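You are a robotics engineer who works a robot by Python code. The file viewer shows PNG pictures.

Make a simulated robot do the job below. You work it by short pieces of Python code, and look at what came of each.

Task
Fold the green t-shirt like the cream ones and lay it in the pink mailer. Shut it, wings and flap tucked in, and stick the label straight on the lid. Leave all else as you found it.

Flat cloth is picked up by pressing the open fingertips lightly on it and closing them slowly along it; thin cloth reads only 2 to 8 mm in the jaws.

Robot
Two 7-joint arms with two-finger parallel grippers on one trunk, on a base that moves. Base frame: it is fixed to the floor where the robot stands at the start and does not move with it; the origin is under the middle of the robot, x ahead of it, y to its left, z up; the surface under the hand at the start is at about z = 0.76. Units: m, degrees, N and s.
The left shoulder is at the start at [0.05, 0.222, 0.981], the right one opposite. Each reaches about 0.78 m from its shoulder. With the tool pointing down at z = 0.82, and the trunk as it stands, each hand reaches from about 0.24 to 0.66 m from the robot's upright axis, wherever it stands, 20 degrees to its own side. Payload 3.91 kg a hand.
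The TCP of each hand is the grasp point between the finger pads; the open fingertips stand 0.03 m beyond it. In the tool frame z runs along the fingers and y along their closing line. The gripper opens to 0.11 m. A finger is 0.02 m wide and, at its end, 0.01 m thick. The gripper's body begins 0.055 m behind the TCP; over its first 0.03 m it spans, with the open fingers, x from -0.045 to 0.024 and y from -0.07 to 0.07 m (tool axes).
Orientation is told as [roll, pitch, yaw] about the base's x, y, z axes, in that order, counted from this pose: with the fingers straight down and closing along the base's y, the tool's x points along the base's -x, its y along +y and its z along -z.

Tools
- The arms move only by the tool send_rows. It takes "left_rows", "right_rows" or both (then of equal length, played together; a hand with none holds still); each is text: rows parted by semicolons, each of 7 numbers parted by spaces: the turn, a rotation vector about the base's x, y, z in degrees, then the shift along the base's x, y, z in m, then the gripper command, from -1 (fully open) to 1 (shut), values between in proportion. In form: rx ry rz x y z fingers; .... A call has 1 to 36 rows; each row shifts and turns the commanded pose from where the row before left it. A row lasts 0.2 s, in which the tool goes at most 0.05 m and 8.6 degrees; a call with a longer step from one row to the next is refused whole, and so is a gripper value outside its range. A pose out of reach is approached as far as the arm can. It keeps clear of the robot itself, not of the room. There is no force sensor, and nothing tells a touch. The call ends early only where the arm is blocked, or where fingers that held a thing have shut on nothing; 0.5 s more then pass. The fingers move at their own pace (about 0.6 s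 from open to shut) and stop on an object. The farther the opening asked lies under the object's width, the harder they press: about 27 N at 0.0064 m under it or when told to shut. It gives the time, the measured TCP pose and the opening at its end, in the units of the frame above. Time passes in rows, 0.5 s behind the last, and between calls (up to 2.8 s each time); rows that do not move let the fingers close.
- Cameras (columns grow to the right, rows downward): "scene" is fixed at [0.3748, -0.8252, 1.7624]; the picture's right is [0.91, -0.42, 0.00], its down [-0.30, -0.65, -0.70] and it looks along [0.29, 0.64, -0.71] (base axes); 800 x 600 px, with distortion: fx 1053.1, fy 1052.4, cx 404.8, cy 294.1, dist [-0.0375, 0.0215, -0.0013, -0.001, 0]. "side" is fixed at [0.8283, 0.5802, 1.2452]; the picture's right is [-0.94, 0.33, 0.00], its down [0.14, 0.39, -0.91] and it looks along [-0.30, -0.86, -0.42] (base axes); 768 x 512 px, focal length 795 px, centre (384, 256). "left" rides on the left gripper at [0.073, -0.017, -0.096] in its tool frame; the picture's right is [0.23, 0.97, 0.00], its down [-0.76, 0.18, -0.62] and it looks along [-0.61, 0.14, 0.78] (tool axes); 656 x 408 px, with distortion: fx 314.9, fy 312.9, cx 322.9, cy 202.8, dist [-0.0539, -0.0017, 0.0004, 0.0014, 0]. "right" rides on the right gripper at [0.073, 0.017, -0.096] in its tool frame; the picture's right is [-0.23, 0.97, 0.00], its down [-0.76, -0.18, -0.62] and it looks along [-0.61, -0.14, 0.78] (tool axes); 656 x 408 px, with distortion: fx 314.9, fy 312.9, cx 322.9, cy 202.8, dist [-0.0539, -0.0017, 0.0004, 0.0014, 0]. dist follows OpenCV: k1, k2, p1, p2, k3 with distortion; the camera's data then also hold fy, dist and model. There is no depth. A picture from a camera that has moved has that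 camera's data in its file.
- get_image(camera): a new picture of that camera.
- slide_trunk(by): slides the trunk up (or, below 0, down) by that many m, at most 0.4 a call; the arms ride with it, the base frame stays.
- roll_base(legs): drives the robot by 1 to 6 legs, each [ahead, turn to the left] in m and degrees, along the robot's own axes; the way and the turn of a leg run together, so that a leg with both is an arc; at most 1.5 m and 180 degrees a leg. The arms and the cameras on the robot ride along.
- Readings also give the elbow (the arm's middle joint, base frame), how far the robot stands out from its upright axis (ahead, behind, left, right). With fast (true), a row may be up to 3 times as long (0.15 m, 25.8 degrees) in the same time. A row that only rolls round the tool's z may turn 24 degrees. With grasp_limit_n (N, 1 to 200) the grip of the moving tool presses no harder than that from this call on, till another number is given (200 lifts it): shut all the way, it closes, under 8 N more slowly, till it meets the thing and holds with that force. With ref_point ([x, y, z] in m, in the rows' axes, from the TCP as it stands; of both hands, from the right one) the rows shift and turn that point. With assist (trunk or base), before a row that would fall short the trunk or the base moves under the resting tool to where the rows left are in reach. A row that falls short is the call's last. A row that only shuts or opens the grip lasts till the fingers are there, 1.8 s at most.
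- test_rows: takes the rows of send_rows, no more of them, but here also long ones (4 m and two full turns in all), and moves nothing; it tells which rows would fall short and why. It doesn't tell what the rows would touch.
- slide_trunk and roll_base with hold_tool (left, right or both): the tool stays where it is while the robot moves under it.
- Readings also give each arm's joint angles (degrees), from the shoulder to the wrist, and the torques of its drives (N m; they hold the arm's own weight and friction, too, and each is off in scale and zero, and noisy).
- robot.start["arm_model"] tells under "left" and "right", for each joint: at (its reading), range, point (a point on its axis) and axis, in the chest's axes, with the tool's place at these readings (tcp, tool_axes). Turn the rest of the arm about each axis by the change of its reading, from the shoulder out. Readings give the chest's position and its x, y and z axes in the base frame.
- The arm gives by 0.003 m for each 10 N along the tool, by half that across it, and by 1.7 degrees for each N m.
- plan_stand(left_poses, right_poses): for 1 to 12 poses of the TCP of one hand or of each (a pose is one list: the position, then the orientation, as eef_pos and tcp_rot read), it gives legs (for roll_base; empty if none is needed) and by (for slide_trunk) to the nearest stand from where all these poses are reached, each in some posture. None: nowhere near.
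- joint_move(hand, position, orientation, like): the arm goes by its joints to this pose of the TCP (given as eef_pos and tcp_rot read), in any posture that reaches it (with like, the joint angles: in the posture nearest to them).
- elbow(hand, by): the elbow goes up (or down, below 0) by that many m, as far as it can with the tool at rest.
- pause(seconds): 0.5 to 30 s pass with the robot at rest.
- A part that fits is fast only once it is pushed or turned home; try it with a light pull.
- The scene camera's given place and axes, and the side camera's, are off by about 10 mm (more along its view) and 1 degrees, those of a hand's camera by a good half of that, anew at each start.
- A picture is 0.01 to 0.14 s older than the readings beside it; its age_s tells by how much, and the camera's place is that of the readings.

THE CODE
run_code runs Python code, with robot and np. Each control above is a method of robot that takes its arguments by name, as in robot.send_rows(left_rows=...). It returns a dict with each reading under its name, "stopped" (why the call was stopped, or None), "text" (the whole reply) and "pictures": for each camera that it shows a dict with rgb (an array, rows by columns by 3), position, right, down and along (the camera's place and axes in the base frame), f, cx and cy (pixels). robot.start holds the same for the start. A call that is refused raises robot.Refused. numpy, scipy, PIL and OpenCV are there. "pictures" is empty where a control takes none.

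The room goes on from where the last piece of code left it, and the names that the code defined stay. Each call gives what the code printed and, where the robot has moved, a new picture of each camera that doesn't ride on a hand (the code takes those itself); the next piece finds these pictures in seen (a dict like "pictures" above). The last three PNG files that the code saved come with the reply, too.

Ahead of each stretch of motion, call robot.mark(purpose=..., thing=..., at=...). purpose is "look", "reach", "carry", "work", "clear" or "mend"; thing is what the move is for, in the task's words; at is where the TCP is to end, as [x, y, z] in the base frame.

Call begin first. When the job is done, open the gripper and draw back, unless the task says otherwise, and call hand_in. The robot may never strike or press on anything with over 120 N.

Request:
begin()

```text
The code runs in /workdir/runs/start0.
t: 0.0
left_eef_pos: [0.3369, 0.0574, 0.926]
left_tcp_rot: [0.0, 0.0, 0.1]
left_gripper_width: 0.11
left_joint angles: [109.1, 27.4, -83.4, 112.9, 111.7, -97.1, 87.9]
left_joint torques: [10.89, 0.44, 5.65, -2.01, 0.04, 0.09, 0.09]
left_elbow: [0.308, 0.341, 1.073]
right_eef_pos: [0.3408, -0.216, 0.9795]
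right_tcp_rot: [0.0, 0.0, 0.0]
right_gripper_width: 0.11
right_joint angles: [138.7, 53.8, -109.0, 115.5, -56.0, 97.6, -120.8]
right_joint torques: [8.46, -4.07, 5.05, -3.18, -0.02, 0.15, -0.04]
right_elbow: [0.181, -0.451, 1.12]
trunk travel left (down, up): [-0.223, 0.259]
robot x, y, heading: [0.0031, -0.0006, 0.1]
stands out: [0.39, 0.29, 0.4, 0.52]
chest position: [0.0, -0.0, 0.9813]
chest axes: [[1.0, 0.0, 0.0], [0.0, 1.0, 0.0], [0.0, 0.0, 1.0]]
at 0 s; pictures: scene, side
```

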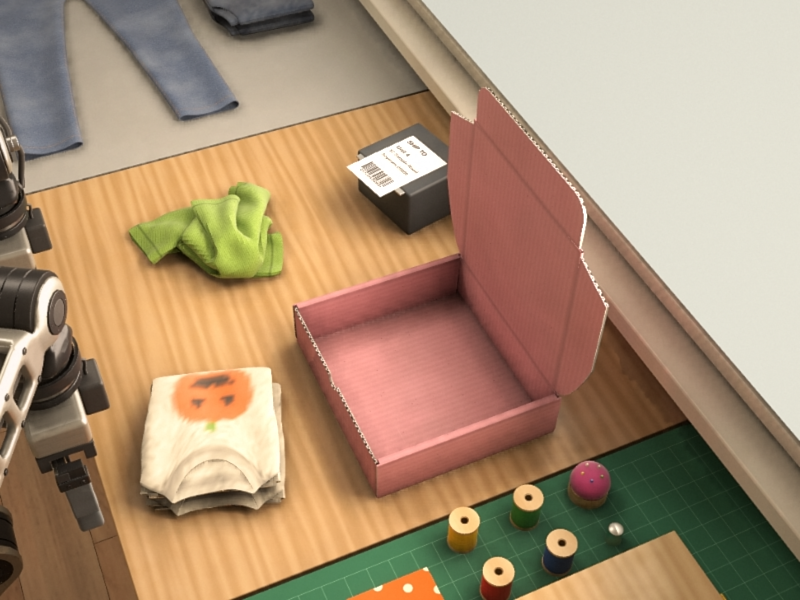

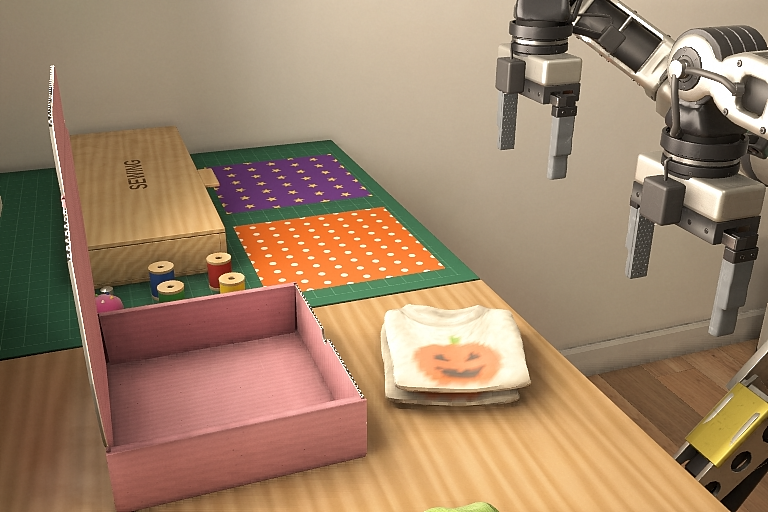

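```python
import numpy as np, cv2, json
from PIL import Image
print(robot.start.keys())
for k,v in robot.start.items():
    if k not in ('pictures','text'): print(k, v)
P={}
for c in ['scene','side','left','right']:
    r=robot.get_image(camera=c)
    print(r.keys())
    p=r['pictures'][c]
    P[c]=p
    print(c,{k:v for k,v in p.items() if k!='rgb'})
    Image.fromarray(p['rgb']).save(f'{c}0.png')
```

```text
dict_keys(['stopped', 'text', 't', 'left_eef_pos', 'left_tcp_rot', 'left_gripper_width', 'left_joint angles', 'left_joint torques', 'left_elbow', 'right_eef_pos', 'right_tcp_rot', 'right_gripper_width', 'right_joint angles', 'right_joint torques', 'right_elbow', 'trunk travel left (down, up)', 'robot x, y, heading', 'stands out', 'chest position', 'chest axes', 'pictures', 'arm_model'])
stopped None
t 0.0
left_eef_pos [0.3369, 0.0574, 0.926]
left_tcp_rot [0.0, 0.0, 0.1]
left_gripper_width 0.11
left_joint angles [109.1, 27.4, -83.4, 112.9, 111.7, -97.1, 87.9]
left_joint torques [10.89, 0.44, 5.65, -2.01, 0.04, 0.09, 0.09]
left_elbow [0.308, 0.341, 1.073]
right_eef_pos [0.3408, -0.216, 0.9795]
right_tcp_rot [0.0, 0.0, 0.0]
right_gripper_width 0.11
right_joint angles [138.7, 53.8, -109.0, 115.5, -56.0, 97.6, -120.8]
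right_joint torques [8.46, -4.07, 5.05, -3.18, -0.02, 0.15, -0.04]
right_elbow [0.181, -0.451, 1.12]
trunk travel left (down, up) [-0.223, 0.259]
robot x, y, heading [0.0031, -0.0006, 0.1]
stands out [0.39, 0.29, 0.4, 0.52]
chest position [0.0, -0.0, 0.9813]
chest axes [[1.0, 0.0, 0.0], [0.0, 1.0, 0.0], [0.0, 0.0, 1.0]]
arm_model {'left': {'at': [109.09, 27.36, -83.44, 112.86, 111.74, -97.13, 87.92], 'range': [[-66.0, 170.0], [-23.0, 147.0], [-147.0, 147.0], [2.0, 144.0], [-164.0, 164.0], [-115.0, 115.0], [-172.0, 172.0]], 'point': [[0.05, 0.1578, 0.0], [0.05, 0.2222, 0.0], [0.1249, 0.2633, 0.0259], [0.3076, 0.3414, 0.0916], [0.3296, 0.2516, 0.1104], [0.3369, 0.0574, 0.1347], [0.3369, 0.0574, 0.0797]], 'axis': [[0.0, -1.0, 0.0], [-0.3271, 0.0, 0.945], [-0.8393, -0.4596, -0.2905], [0.3746, -0.1015, -0.9216], [-0.0371, 0.9916, -0.1242], [-0.9993, -0.0374, -0.0001], [-0.0001, 0.0001, 1.0]], 'slides': [False, False, False, False, False, False, False], 'tcp': [0.3369, 0.0574, -0.0553], 'tool_axes': [[-1.0, -0.0012, -0.0001], [-0.0012, 1.0, -0.0001], [0.0001, -0.0001, -1.0]]}, 'right': {'at': [138.67, 53.81, -109.04, 115.47, -56.0, 97.61, -120.83], 'range': [[-66.0, 170.0], [-23.0, 147.0], [-147.0, 147.0], [2.0, 144.0], [-164.0, 164.0], [-115.0, 115.0], [-172.0, 172.0]], 'point': [[0.05, -0.1578, 0.0], [0.05, -0.2222, 0.0], [0.0848, -0.2943, 0.0396], [0.181, -0.4513, 0.1391], [0.2414, -0.3826, 0.1623], [0.3409, -0.216, 0.1882], [0.3409, -0.216, 0.1332]], 'axis': [[0.0, -1.0, 0.0], [0.7509, 0.0, -0.6604], [0.3899, -0.8071, 0.4434], [-0.5359, 0.1926, 0.822], [0.5084, 0.8509, 0.1321], [-0.8585, 0.5129, 0.0004], [-0.0005, 0.0, -1.0]], 'slides': [False, False, False, False, False, False, False], 'tcp': [0.3408, -0.216, -0.0018], 'tool_axes': [[-1.0, 0.0005, 0.0005], [0.0005, 1.0, 0.0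], [-0.0005, 0.0, -1.0]]}}
dict_keys(['stopped', 'text', 'taken', 'pictures'])
scene {'position': array([ 0.3748, -0.8252,  1.7624]), 'right': array([ 0.9087, -0.4175,  0.    ]), 'down': array([-0.2974, -0.6472, -0.7019]), 'along': array([ 0.2931,  0.6378, -0.7123]), 'f': 1053.1, 'cx': 404.8, 'cy': 294.1, 'fy': 1052.4, 'dist': array([-0.0375,  0.0215, -0.0013, -0.001 ,  0.    ]), 'model': 'radial', 'age_s': 0.032}
dict_keys(['stopped', 'text', 'taken', 'pictures'])
side {'position': array([0.8283, 0.5802, 1.2452]), 'right': array([-0.9422,  0.3349,  0.    ]), 'down': array([ 0.1399,  0.3935, -0.9086]), 'along': array([-0.3043, -0.8561, -0.4176]), 'f': 794.9, 'cx': 384.0, 'cy': 256.0, 'age_s': 0.048}
dict_keys(['stopped', 'text', 'taken', 'pictures'])
left {'position': array([0.2643, 0.0408, 1.0223]), 'right': array([-2.271e-01,  9.739e-01, -5.000e-04]), 'down': array([0.7617, 0.178 , 0.623 ]), 'along': array([ 0.6068,  0.1412, -0.7822]), 'f': 314.9, 'cx': 322.9, 'cy': 202.8, 'fy': 312.9, 'dist': array([-0.0539, -0.0017,  0.0004,  0.0014,  0.    ]), 'model': 'radial', 'age_s': 0.048}
dict_keys(['stopped', 'text', 'taken', 'pictures'])
right {'position': array([ 0.2668, -0.1989,  1.0751]), 'right': array([ 2.290e-01,  9.734e-01, -5.000e-04]), 'down': array([ 0.7617, -0.179 ,  0.6227]), 'along': array([ 0.6061, -0.1429, -0.7825]), 'f': 314.9, 'cx': 322.9, 'cy': 202.8, 'fy': 312.9, 'dist': array([-0.0539, -0.0017,  0.0004,  0.0014,  0.    ]), 'model': 'radial', 'age_s': 0.033}
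at 0 s; pictures: side0.png, left0.png, right0.png
```

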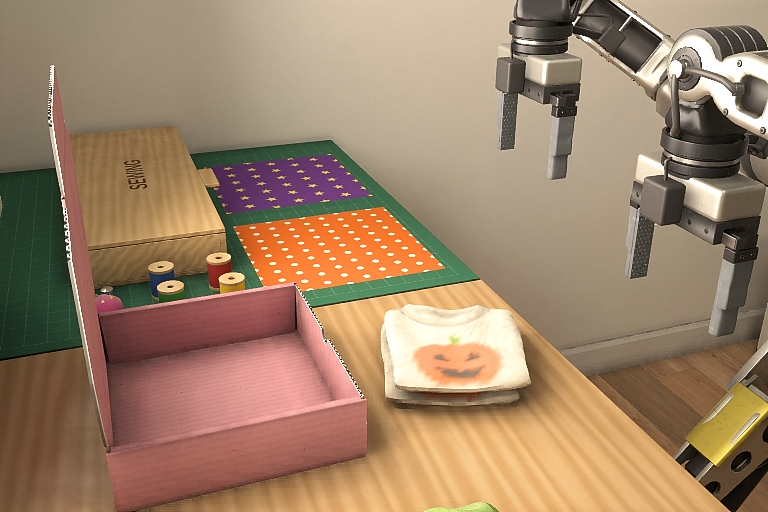

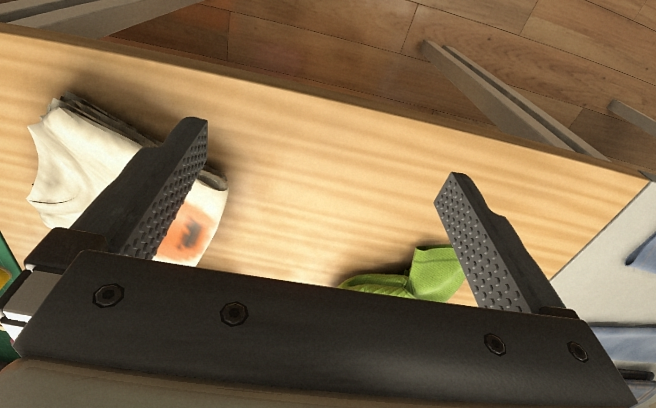

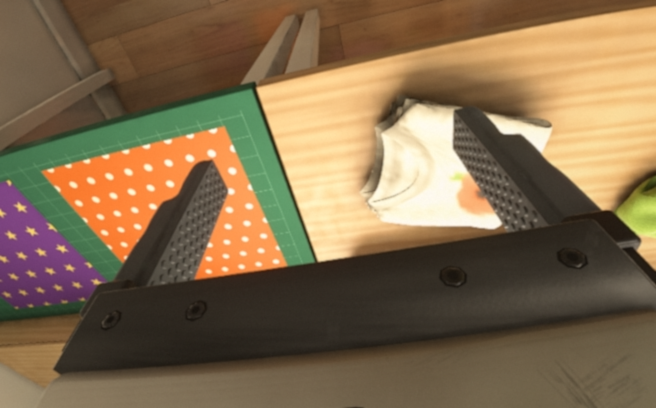

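```python
from scipy.spatial.transform import Rotation as Rot
def ray(p,u,v):
    K=np.array([[p['f'],0,p['cx']],[0,p.get('fy',p['f']),p['cy']],[0,0,1]])
    d=p.get('dist',np.zeros(5))
    x,y=cv2.undistortPoints(np.array([[[u,v]]],float),K,np.array(d,float))[0,0]
    r=p['right']*x+p['down']*y+p['along']
    return np.array(p['position']),r/np.linalg.norm(r)
def onz(p,u,v,z=0.76):
    o,r=ray(p,u,v); return o+r*(z-o[2])/r[2]
def proj(p,X):
    X=np.atleast_2d(np.array(X,float))-p['position']
    c=np.stack([X@p['right'],X@p['down'],X@p['along']],1)
    K=np.array([[p['f'],0,p['cx']],[0,p.get('fy',p['f']),p['cy']],[0,0,1]])
    uv,_=cv2.projectPoints(c,np.zeros(3),np.zeros(3),K,np.array(p.get('dist',np.zeros(5)),float))
    return uv[:,0]
def tri(*obs):
    A=np.zeros((3,3));b=np.zeros(3);rs=[]
    for p,u,v in obs:
        o,r=ray(p,u,v);M=np.eye(3)-np.outer(r,r);A+=M;b+=M@o;rs.append((o,M))
    X=np.linalg.solve(A,b)
    return X,[round(float(np.linalg.norm(M@(X-o))),4) for o,M in rs]
def crop(p,box,s,name,grid=True,step=None):
    x0,y0,x1,y1=box
    im=p['rgb'] if isinstance(p,dict) else p
    c=cv2.resize(np.ascontiguousarray(im[y0:y1,x0:x1]),None,fx=s,fy=s,interpolation=cv2.INTER_CUBIC)
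    if grid:
        st=step or (20 if s>=4 else 50)
        for x in range((x0//st+1)*st,x1,st):
            X=int((x-x0+.5)*s);cv2.line(c,(X,0),(X,8),(0,255,255),1);cv2.putText(c,str(x),(X-12,20),0,0.4,(0,255,255),1)
            for y in range((y0//st+1)*st,y1,st):
                cv2.circle(c,(X,int((y-y0+.5)*s)),1,(0,255,255),-1)
        for y in range((y0//st+1)*st,y1,st):
            Y=int((y-y0+.5)*s);cv2.line(c,(0,Y),(8,Y),(0,255,255),1);cv2.putText(c,str(y),(10,Y+4),0,0.4,(0,255,255),1)
    Image.fromarray(c).save(name)
np.set_printoptions(precision=4,suppress=True,linewidth=160)
crop(P['scene'],(110,160,310,300),5,'a.png')
crop(P['scene'],(120,350,310,530),5,'b.png')
crop(P['scene'],(280,70,630,510),2.5,'c.png')
```

```text
at 0 s; pictures: a.png, b.png, c.png
```

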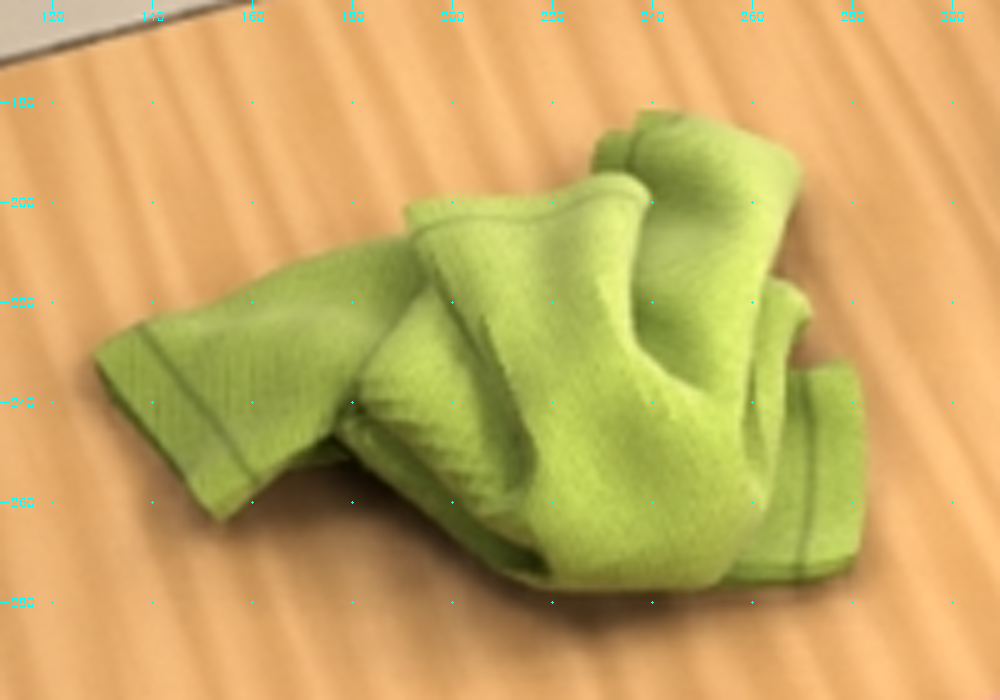

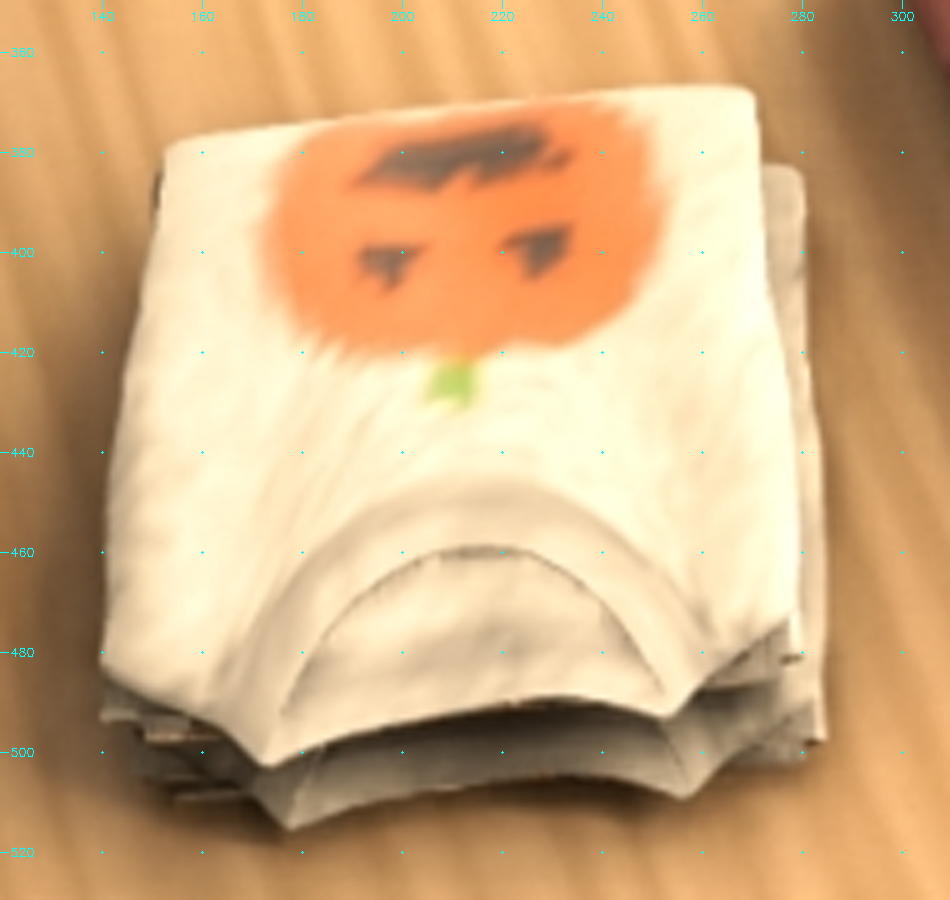

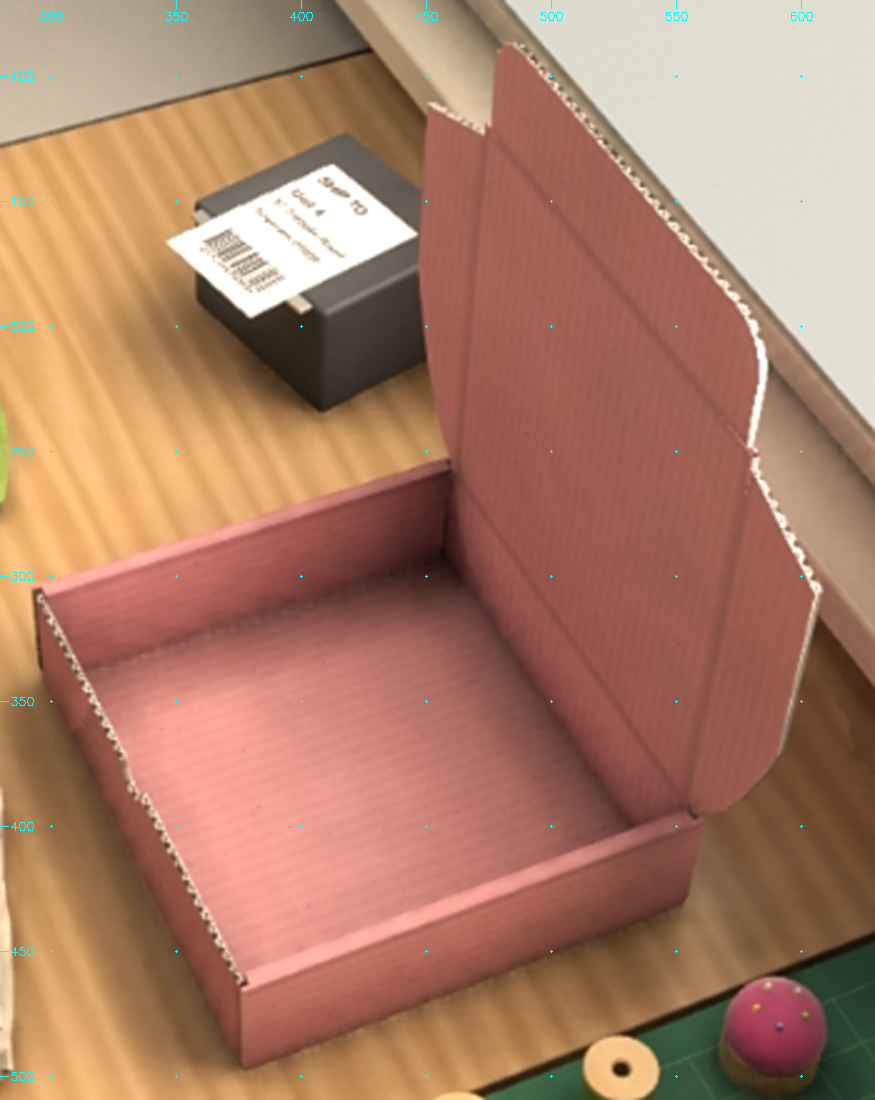

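```python
S=P['scene'];D=P['side']
print('box front-right top', tri((S,377,463),(D,297,284)))
print('box front-left top', tri((S,295,307),(D,365,398)))
print('box back-left top', tri((S,460,254),(D,108,447)))
print('box back-right top', tri((S,558,396),(D,100,315)))
print('box front-left bot', tri((S,296,337),(D,367,457)))
for n,uv in dict(sleeveA1=(129,231),sleeveA2=(154,263),sleeveB1=(281,232),sleeveB2=(281,273),hem1=(191,201),hem2=(237,182),x=(269,192),y=(220,277)).items(): print(n,onz(S,*uv,0.765))
for n,uv in dict(a=(153,378),b=(270,367),c=(278,473),d=(140,482),n1=(173,502),n2=(253,492)).items(): print(n,onz(S,*uv,0.79))
for n,uv in dict(edge1=(90,460),edge2=(138,598),edge3=(60,300),greyL=(30,192),greyR=(428,91),green1=(235,598),green2=(688,421)).items(): print(n,onz(S,*uv,0.76))
crop(D,(360,280,550,420),5,'a.png')
crop(D,(30,50,400,512),2.2,'b.png')
crop(S,(335,110,465,245),7,'c.png')
```

```text
box front-right top (array([ 0.6368, -0.2157,  0.8351]), [0.0135, 0.0135])
box front-left top (array([0.6364, 0.031 , 0.8413]), [0.0135, 0.0135])
box back-left top (array([0.8555, 0.0331, 0.845 ]), [0.0087, 0.0087])
box back-right top (array([ 0.8561, -0.2132,  0.8347]), [0.0088, 0.0088])
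box front-left bot (array([0.6362, 0.0369, 0.7814]), [0.0144, 0.0144])
sleeveA1 [0.4828 0.3447 0.765 ]
sleeveA2 [0.4977 0.2658 0.765 ]
sleeveB1 [0.6778 0.2528 0.765 ]
sleeveB2 [0.6494 0.1745 0.765 ]
hem1 [0.5815 0.3712 0.765 ]
hem2 [0.6563 0.3847 0.765 ]
x [0.6918 0.3429 0.765 ]
y [0.5717 0.2016 0.765 ]
a [0.4402 0.043  0.79  ]
b [0.5743 0.0008 0.79  ]
c [ 0.5301 -0.1497  0.79  ]
d [ 0.3871 -0.0977  0.79  ]
n1 [ 0.4131 -0.1382  0.79  ]
n2 [ 0.4966 -0.162   0.79  ]
edge1 [ 0.3424 -0.0212  0.76  ]
edge2 [ 0.3479 -0.2168  0.76  ]
edge3 [0.365  0.2539 0.76  ]
greyL [0.3709 0.4974 0.76  ]
greyR [1.0189 0.4845 0.76  ]
green1 [ 0.4402 -0.2588  0.76  ]
green2 [ 1.0065 -0.2637  0.76  ]
at 0 s; pictures: a.png, b.png, c.png
```

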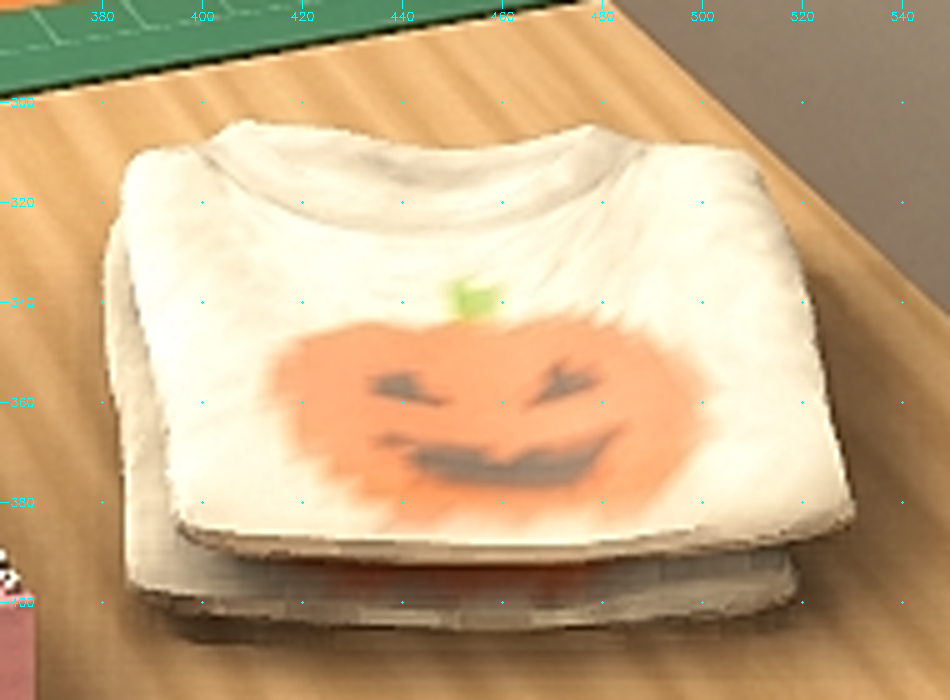

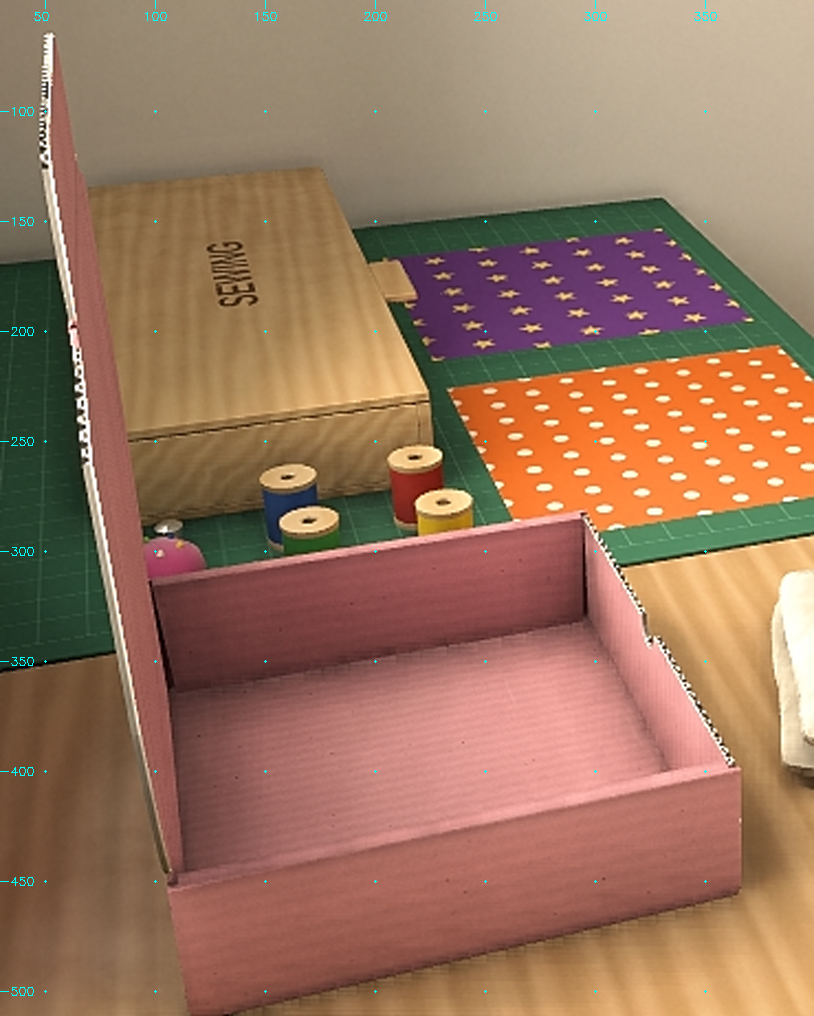

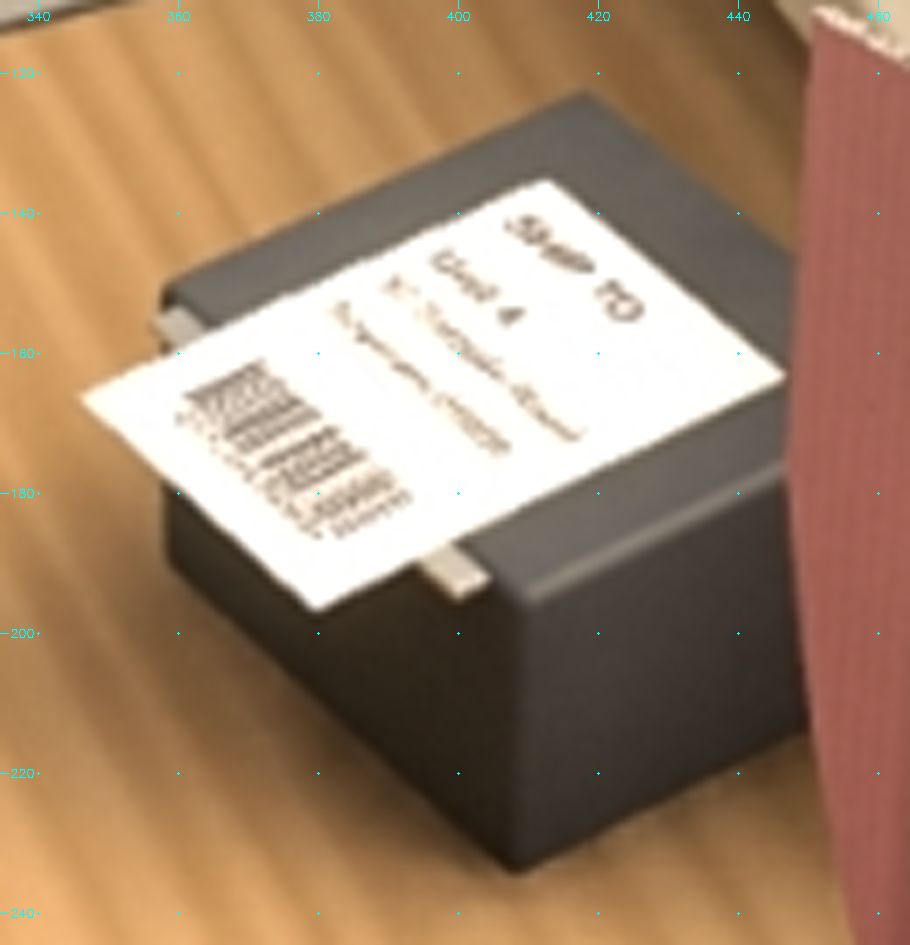

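```python
R0=np.array([[-1,0,0],[0,1,0],[0,0,-1.]])
def Rtool(rpy): return Rot.from_euler('xyz',rpy,degrees=True).as_matrix()@R0
def rpy_of(R): return Rot.from_matrix(R@R0.T).as_euler('xyz',degrees=True)
st=robot.start
def tipcorners(pos,rpy,w):
    R=Rtool(rpy);out=[]
    for s in (1,-1):
        for x in (0.01,-0.01):
            for yy in (0,0.01):
                out.append(np.array(pos)+R@np.array([x,s*(w/2+yy),0.03]))
    return np.array(out)
def overlay(p,pts,box,s,name,step=None):
    crop(p,box,s,name,step=step)
    im=np.array(Image.open(name))
    for i,(u,v) in enumerate(proj(p,pts)):
        c=(int((u-box[0]+.5)*s),int((v-box[1]+.5)*s))
        cv2.circle(im,c,3,(255,0,0),-1);cv2.putText(im,str(i),(c[0]+4,c[1]-4),0,0.4,(255,0,0),1)
    Image.fromarray(im).save(name)
TL=tipcorners(st['left_eef_pos'],st['left_tcp_rot'],0.11);TR=tipcorners(st['right_eef_pos'],st['right_tcp_rot'],0.11)
print(TL,TR)
overlay(D,np.vstack([TL,TR]),(480,110,768,360),4,'a.png')
overlay(S,np.vstack([TL,TR]),(0,380,150,600),5,'b.png')
overlay(P['left'],TL,(140,90,520,230),3,'c.png')
```

```text
[[ 0.3268  0.1124  0.896 ]
 [ 0.3268  0.1224  0.896 ]
 [ 0.3468  0.1124  0.896 ]
 [ 0.3468  0.1224  0.896 ]
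 [ 0.327   0.0024  0.896 ]
 [ 0.327  -0.0076  0.896 ]
 [ 0.347   0.0024  0.896 ]
 [ 0.347  -0.0076  0.896 ]] [[ 0.3308 -0.161   0.9495]
 [ 0.3308 -0.151   0.9495]
 [ 0.3508 -0.161   0.9495]
 [ 0.3508 -0.151   0.9495]
 [ 0.3308 -0.271   0.9495]
 [ 0.3308 -0.281   0.9495]
 [ 0.3508 -0.271   0.9495]
 [ 0.3508 -0.281   0.9495]]
at 0 s; pictures: a.png, b.png, c.png
```

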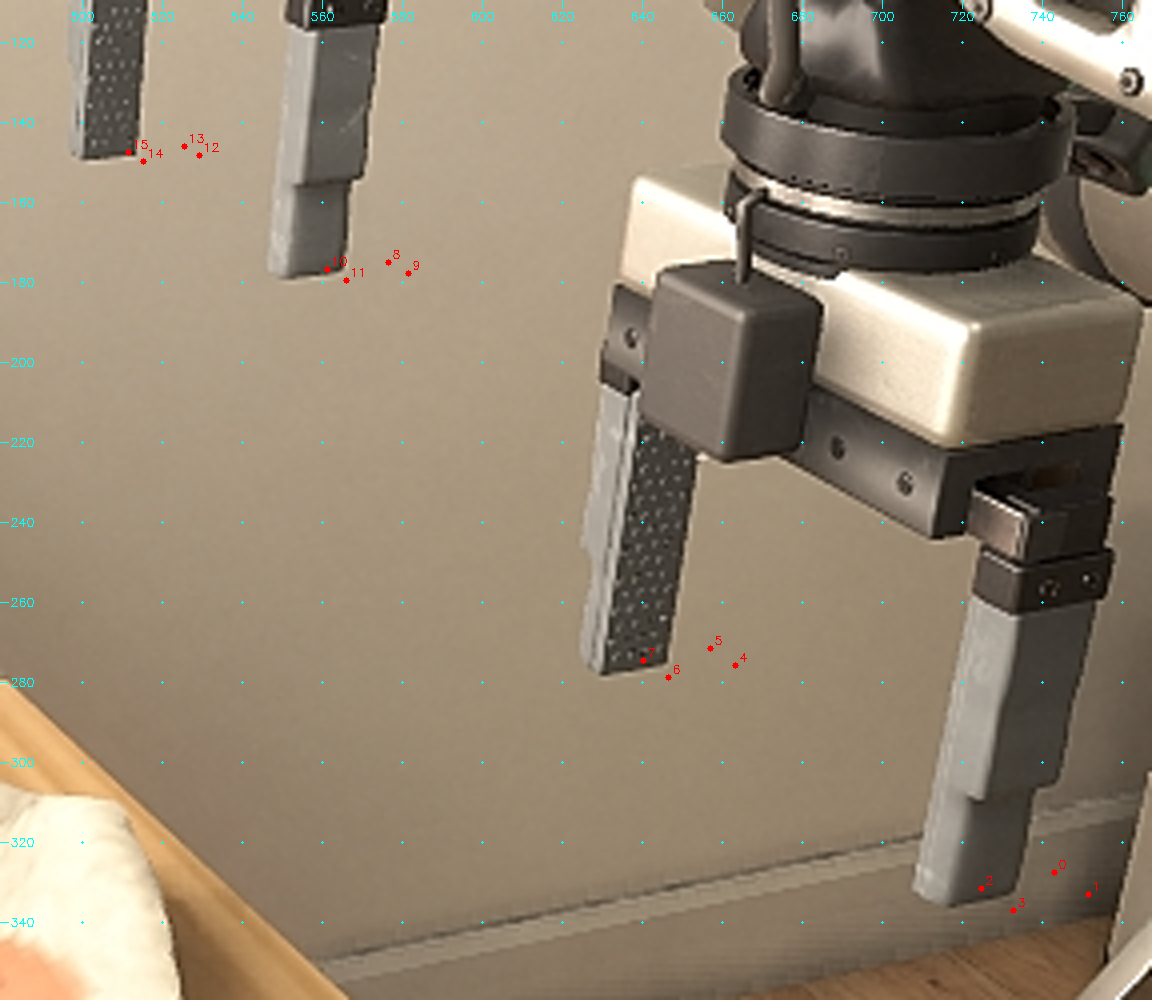

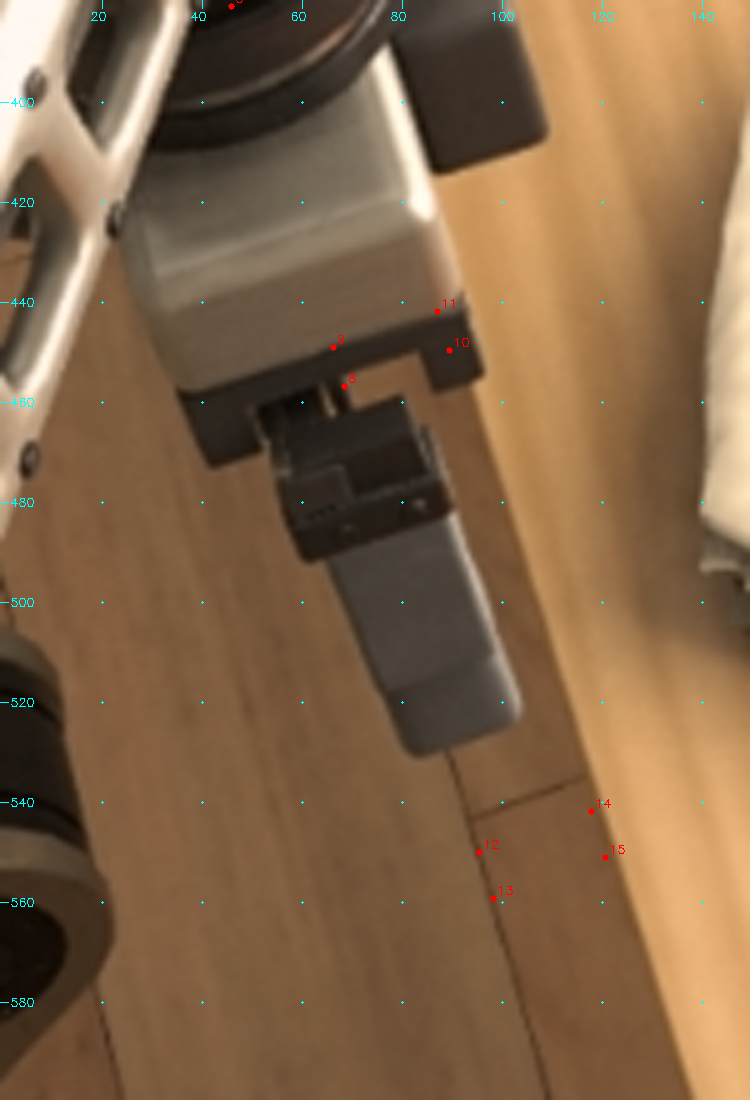

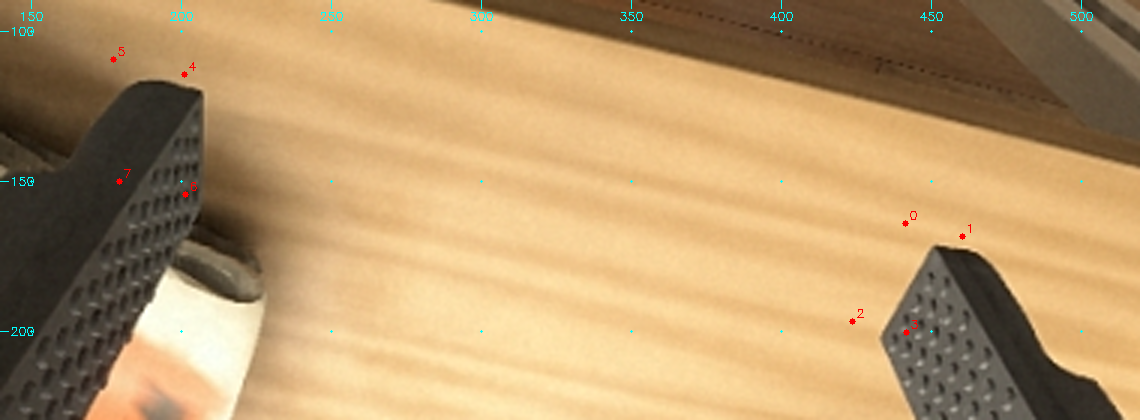

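```python
overlay(P['right'],TR,(20,60,580,260),2.5,'a.png',step=20)
crop(D,(80,190,490,330),3.5,'b.png',step=20)
crop(S,(330,440,640,600),4,'c.png')
```

```text
at 0 s; pictures: a.png, b.png, c.png
```

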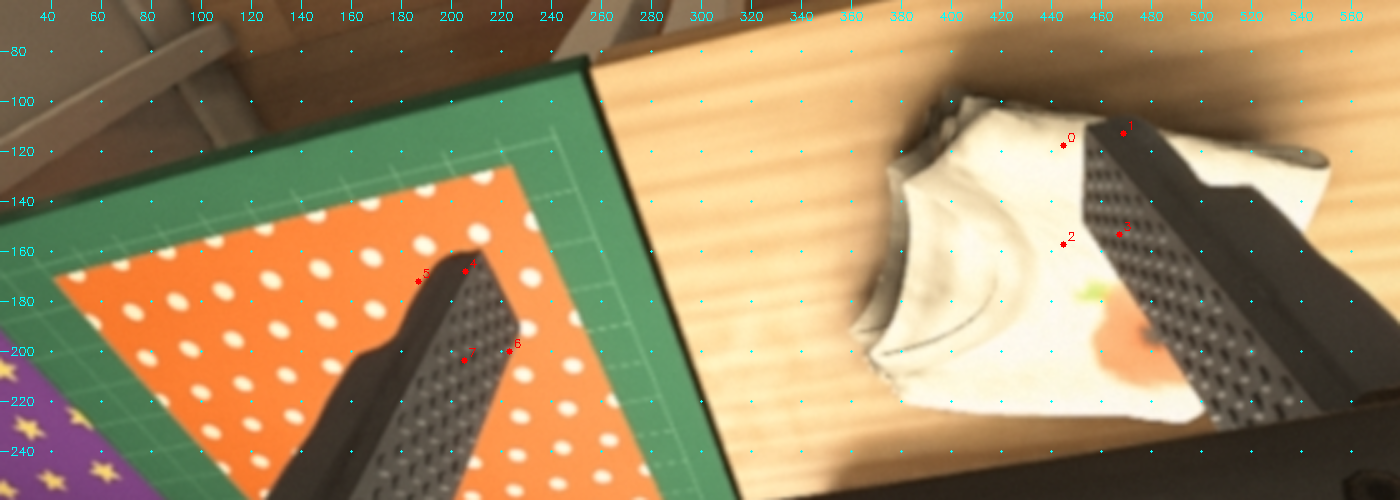

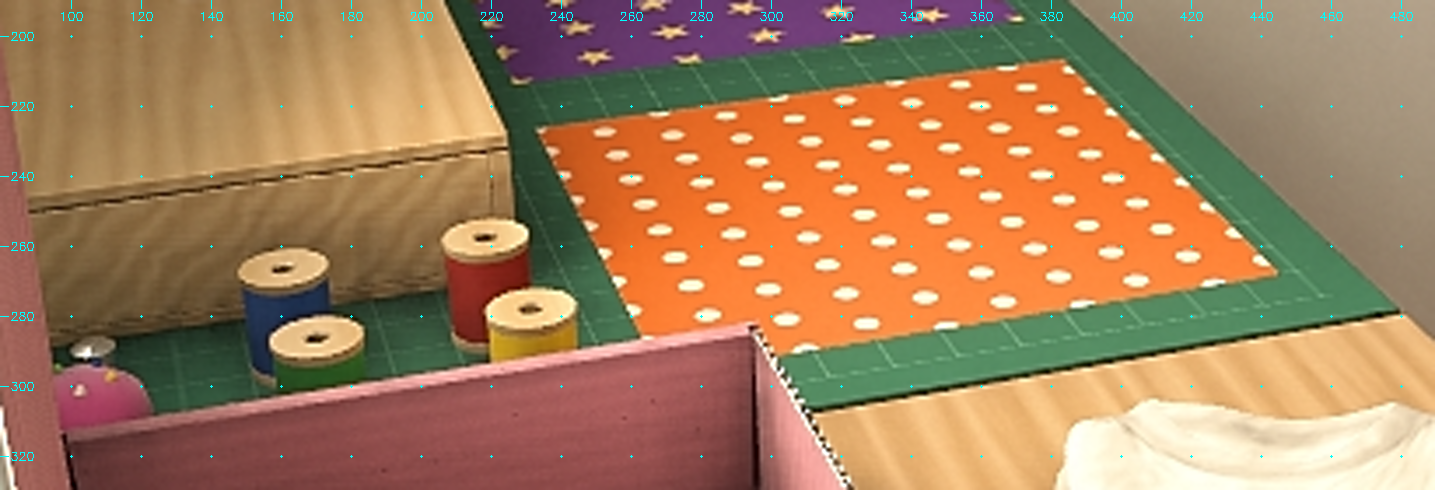

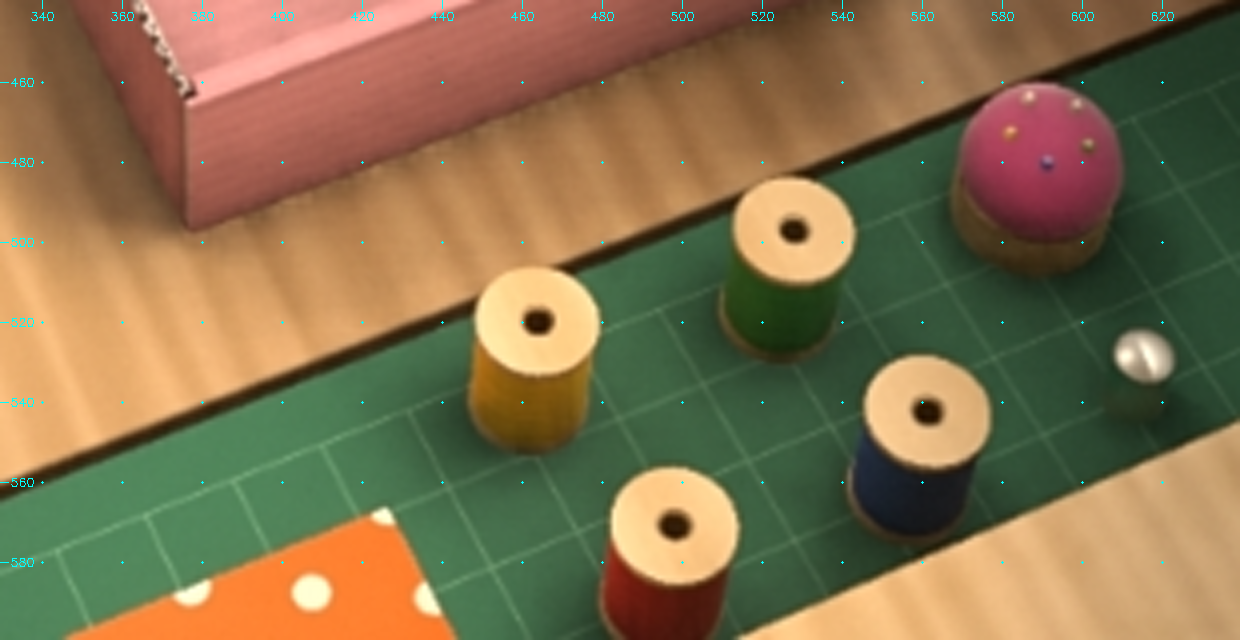

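```python
from scipy.optimize import least_squares
CAMS=['scene','side','left','right']
for c in CAMS: P[c]['name']=c
CORR={c:np.zeros(6) for c in CAMS}
def fix(p,corr=None):
    c=(corr or CORR)[p['name']]
    M=np.stack([p['right'],p['down'],p['along']],1)
    U,_,Vt=np.linalg.svd(M);M=U@Vt
    M2=M@Rot.from_rotvec(c[:3]).as_matrix()
    q=dict(p);q['position']=p['position']+M@c[3:];q['right'],q['down'],q['along']=M2.T
    q['raw']=p
    return q
L0,Rr0=P['left'],P['right']
known=[(D,TL[6],(630,278)),(D,TL[4],(646,275.5)),(D,TR[6],(500.5,149)),(D,TR[4],(513.5,148)),(D,TL[3],(714.5,336.5)),(D,TL[2],(708,332)),(D,TR[3],(551,179)),(D,TR[2],(546.5,177)),
 (S,TR[5],(81.5,532)),(S,TR[7],(105,524)),
 (L0,TL[4],(207,120)),(L0,TL[6],(207,160)),(L0,TL[0],(451.5,171.5)),(L0,TL[2],(433,202.5)),
 (Rr0,TR[0],(453.5,109.5)),(Rr0,TR[2],(452.5,148)),(Rr0,TR[4],(211.5,159)),(Rr0,TR[6],(228,190))]
shared={ # name: (obs, z prior or None)
 'ys':([(S,464,519.7),(D,231,278)],None),'gs':([(S,528,497),(D,170,286.3)],None),'bs':([(S,561.3,542.3),(D,160.3,266.3)],None),'rs':([(S,498,570.7),(D,218,257.3)],None),
 'oc1':([(Rr0,224.5,125.5),(D,444.5,267.5)],0.761),'oc2':([(Rr0,40.5,170),(D,383.5,206.5)],0.761),
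 'tc':([(Rr0,255,87),(D,479,279.5)],0.76),
 'stem':([(S,210.5,426),(D,454,339.5),(Rr0,457.5,176.5)],None),
 'n1':([(S,173,502.5),(D,478,304.5),(Rr0,381,131),(L0,27,126)],None),'n2':([(S,253.5,493),(D,409,303.5),(Rr0,367,201),(L0,27,200)],None),
 'bfr':([(S,376,464),(D,297,282.5)],None),'bfl':([(S,293,305.5),(D,366.5,398.5)],None),'bflb':([(S,295.5,336.5),(D,366.5,455.5)],0.76),
 'bbl':([(S,459.5,253),(D,106,452)],None),'bbr':([(S,560.5,397),(D,97.5,312.5)],None),
}
def ba(known,shared,verbose=True):
    global CORR
    names=list(shared)
    X0=[tri(*[(fix(p),u,v) for p,u,v in shared[n][0]])[0] for n in names]
    def res(x):
        corr={c:x[6*i:6*i+6] for i,c in enumerate(CAMS)};r=[];cache={}
        def F(p):
            if id(p) not in cache: cache[id(p)]=fix(p,corr)
            return cache[id(p)]
        for p,X,uv in known: r+=list((proj(F(p),X)[0]-uv)/1.0)
        for i,n in enumerate(names):
            X=x[24+3*i:27+3*i]
            for p,u,v in shared[n][0]: r+=list((proj(F(p),X)[0]-(u,v))/1.0)
            if shared[n][1] is not None: r.append((X[2]-shared[n][1])/0.004)
        for c in CAMS:
            k=1 if c in('scene','side') else 0.6
            r+=list(corr[c][:3]/np.radians(0.8*k))+list(corr[c][3:]/(np.array([0.007,0.007,0.012])*k))
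        return np.array(r)
    o=least_squares(res,np.concatenate([CORR[c] for c in CAMS]+X0),loss='soft_l1',x_scale=0.01)
    CORR={c:o.x[6*i:6*i+6] for i,c in enumerate(CAMS)}
    pts={n:o.x[24+3*i:27+3*i] for i,n in enumerate(names)}
    if verbose:
        for c in CAMS: print(c,np.degrees(CORR[c][:3]),CORR[c][3:])
        for p,X,uv in known: print('k',p['name'],np.round(proj(fix(p),X)[0]-uv,1),end='; ')
        print()
        for n in names: print(n,pts[n],[np.round(proj(fix(p),pts[n])[0]-(u,v),1).tolist() for p,u,v in shared[n][0]])
    return pts
pts=ba(known,shared)
```

```text
scene [-1.2957  0.6403 -0.451 ] [0.0022 0.0009 0.0015]
side [-0.1172  1.0168 -0.086 ] [ 0.0012 -0.001   0.001 ]
left [ 0.1216 -0.0395  0.0484] [-0.0036 -0.0029  0.0029]
right [-0.2168  0.51   -0.3051] [-0.0044  0.0037  0.0008]
k side [0.1 0.5]; k side [0.8 0.1]; k side [-0.2  0.5]; k side [ 0.8 -0. ]; k side [0.6 0.1]; k side [-0.9 -0.8]; k side [-0.4  0.5]; k side [-0.5 -0.3]; k scene [0.5 0. ]; k scene [-0.4 -0.2]; k left [ 0.1 -0. ]; k left [-0.2  0.5]; k left [ 0.  -1.3]; k left [-0.1  0.6]; k right [-0.1 -1. ]; k right [-0.2  1.1]; k right [-0.2 -0.9]; k right [0.3 1.4]; 
ys [ 0.6896 -0.3286  0.7983] [[0.2, -0.0], [0.2, 0.0]]
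gs [ 0.7646 -0.3318  0.7977] [[0.1, -0.0], [0.1, 0.0]]
bs [ 0.7693 -0.394   0.7977] [[0.2, -0.1], [0.3, 0.1]]
rs [ 0.6942 -0.3957  0.7983] [[0.3, -0.1], [0.4, 0.1]]
oc1 [ 0.388  -0.3391  0.7601] [[-0.0, 0.1], [0.1, 0.0]]
oc2 [ 0.387  -0.5899  0.7606] [[0.0, -0.1], [-0.0, -0.1]]
tc [ 0.3566 -0.293   0.7578] [[-0.0, 0.1], [0.2, -0.1]]
stem [ 0.4857 -0.1021  0.7952] [[0.6, 0.1], [0.2, -0.2], [0.2, -0.3]]
n1 [ 0.4181 -0.1774  0.7886] [[-0.3, 0.4], [0.2, -0.2], [-0.1, 0.4], [0.3, 0.1]]
n2 [ 0.5004 -0.2025  0.7918] [[-0.2, -0.3], [-1.4, -0.1], [0.4, -0.4], [-0.3, -0.4]]
bfr [ 0.6267 -0.2418  0.8226] [[-0.3, 0.1], [-0.4, -0.0]]
bfl [0.6272 0.0088 0.823 ] [[-0.3, 0.0], [-0.2, 0.0]]
bflb [0.6283 0.0126 0.7613] [[0.1, 0.1], [0.1, 0.1]]
bbl [0.8535 0.0078 0.8228] [[0.6, -0.2], [0.3, 0.1]]
bbr [ 0.8511 -0.2447  0.8224] [[-1.1, 0.4], [-1.0, -0.2]]
at 0 s; pictures: none, as the robot has not moved
```

```python
def grab(c):
    p=robot.get_image(camera=c)['pictures'][c];p['name']=c;return fix(p)
def ortho(p,xr,yr,z,ppm,name=None,grid=0.05):
    # picture: up = +x, left = +y
    H=int((xr[1]-xr[0])*ppm);W=int((yr[1]-yr[0])*ppm)
    xs=xr[1]-(np.arange(H)+.5)/ppm;ys=yr[1]-(np.arange(W)+.5)/ppm
    X=np.stack([*np.meshgrid(xs,ys,indexing='ij'),np.full((H,W),z)],-1).reshape(-1,3)-p['position']
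    zc=X@p['along'];a=X@p['right']/zc;b=X@p['down']/zc
    d=p.get('dist',np.zeros(5));r2=a*a+b*b;k=1+d[0]*r2+d[1]*r2*r2
    u=p['f']*(a*k+2*d[2]*a*b+d[3]*(r2+2*a*a))+p['cx'];v=p.get('fy',p['f'])*(b*k+d[2]*(r2+2*b*b)+2*d[3]*a*b)+p['cy']
    bad=(zc<=0)|(r2>3);u[bad]=-9;v[bad]=-9
    im=cv2.remap(p['rgb'],u.reshape(H,W).astype('f4'),v.reshape(H,W).astype('f4'),cv2.INTER_CUBIC)
    if name:
        o=im.copy()
        for x in np.arange(np.ceil(xr[0]/grid),xr[1]/grid)*grid:
            Y=int((xr[1]-x)*ppm);cv2.putText(o,f'{x:.2f}',(2,Y+4),0,0.45,(0,0,255),1)
            for y in np.arange(np.ceil(yr[0]/grid),yr[1]/grid)*grid:
                cv2.drawMarker(o,(int((yr[1]-y)*ppm),Y),(0,0,255),0,7,1)
        for y in np.arange(np.ceil(yr[0]/grid),yr[1]/grid)*grid:
            cv2.putText(o,f'{y:.2f}',(int((yr[1]-y)*ppm)-16,14),0,0.45,(0,0,255),1)
        Image.fromarray(o).save(name)
    return im
Sf,Df,Lf,Rf=fix(S),fix(D),fix(L0),fix(Rr0)
ortho(Sf,(0.3,1.0),(-0.35,0.55),0.762,1200,'a.png')
for n,uv in dict(a=(153,378),b=(270,367),c=(278,473),d=(140,482)).items(): print(n,onz(Sf,*uv,0.79))
print('flap top R',tri((Sf,583,205),(Df,52,66)))
for n,uv in dict(flapL=(483,87),creaseL=(474,121),wingLtip=(452,111),creaseR=(581,251),wingRtip=(608,305),wingR2=(592,370),hingeL=(461,263),hingeR=(556,394)).items():
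    o,r=ray(Sf,*uv);print(n,[ (o+r*(x-o[0])/r[0]) for x in (0.85,0.865,0.88)])
for n,uv in dict(top=(52,66),flapL=(50,124),creaseL=(63,199),wing=(69,259)).items():
    o,r=ray(Df,*uv);print(n,[ (o+r*(y-o[1])/r[1]) for y in (-0.22,0,0.06)])
for uv in [(677,460),(690,435),(735,385),(768,340)]:
    o,r=ray(Df,*uv);print(uv,[ (o+r*(y-o[1])/r[1]) for y in (-0.06,0,0.06)])
print('printer bottom corners',onz(Sf,408.5,234),onz(Sf,358.5,190))
ortho(Lf,(0.3,0.7),(-0.3,0.55),0.765,1200,'b.png');
```

```text
a [ 0.4453 -0.0037  0.79  ]
b [ 0.5764 -0.044   0.79  ]
c [ 0.5335 -0.1885  0.79  ]
d [ 0.3933 -0.1384  0.79  ]
flap top R (array([ 0.8534, -0.2222,  1.0936]), [0.001, 0.001])
flapL [array([ 0.85  , -0.0219,  1.0981]), array([0.865 , 0.0036, 1.0771]), array([0.88  , 0.0291, 1.0561])]
creaseL [array([ 0.85  , -0.0082,  1.0435]), array([0.865 , 0.0177, 1.0208]), array([0.88  , 0.0436, 0.998 ])]
wingLtip [array([0.85  , 0.0441, 1.0213]), array([0.865 , 0.0717, 0.9979]), array([0.88  , 0.0992, 0.9744])]
creaseR [array([ 0.85  , -0.2352,  1.0446]), array([ 0.865 , -0.2165,  1.0219]), array([ 0.88  , -0.1977,  0.9992])]
wingRtip [array([ 0.85  , -0.2908,  1.0218]), array([ 0.865 , -0.2738,  0.9984]), array([ 0.88  , -0.2569,  0.975 ])]
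wingR2 [array([ 0.85  , -0.289 ,  0.9212]), array([ 0.865 , -0.272 ,  0.8946]), array([ 0.88 , -0.255,  0.868])]
hingeL [array([ 0.85  , -0.0026,  0.8154]), array([0.865 , 0.0235, 0.7854]), array([0.88  , 0.0496, 0.7554])]
hingeR [array([ 0.85  , -0.239 ,  0.8223]), array([ 0.865 , -0.2204,  0.7926]), array([ 0.88  , -0.2017,  0.7628])]
top [array([ 0.8541, -0.22  ,  1.0946]), array([0.8466, 0.    , 1.1362]), array([0.8445, 0.06  , 1.1475])]
flapL [array([ 0.8643, -0.22  ,  1.0407]), array([0.8539, 0.    , 1.0971]), array([0.8511, 0.06  , 1.1125])]
creaseL [array([ 0.8641, -0.22  ,  0.9649]), array([0.8538, 0.    , 1.0422]), array([0.851 , 0.06  , 1.0633])]
wing [array([ 0.8681, -0.22  ,  0.9002]), array([0.8567, 0.    , 0.9953]), array([0.8536, 0.06  , 1.0212])]
(677, 460) [array([ 0.1755, -0.06  ,  0.5751]), array([0.2366, 0.    , 0.638 ]), array([0.2977, 0.06  , 0.701 ])]
(690, 435) [array([ 0.1624, -0.06  ,  0.6117]), array([0.2247, 0.    , 0.6712]), array([0.2871, 0.06  , 0.7307])]
(735, 385) [array([ 0.1051, -0.06  ,  0.6752]), array([0.1728, 0.    , 0.7287]), array([0.2406, 0.06  , 0.7823])]
(768, 340) [array([ 0.0672, -0.06  ,  0.734 ]), array([0.1385, 0.    , 0.7821]), array([0.2098, 0.06  , 0.8301])]
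printer bottom corners [0.8371 0.1257 0.76  ] [0.8101 0.2383 0.76  ]
at 0 s; pictures: a.png, b.png
```

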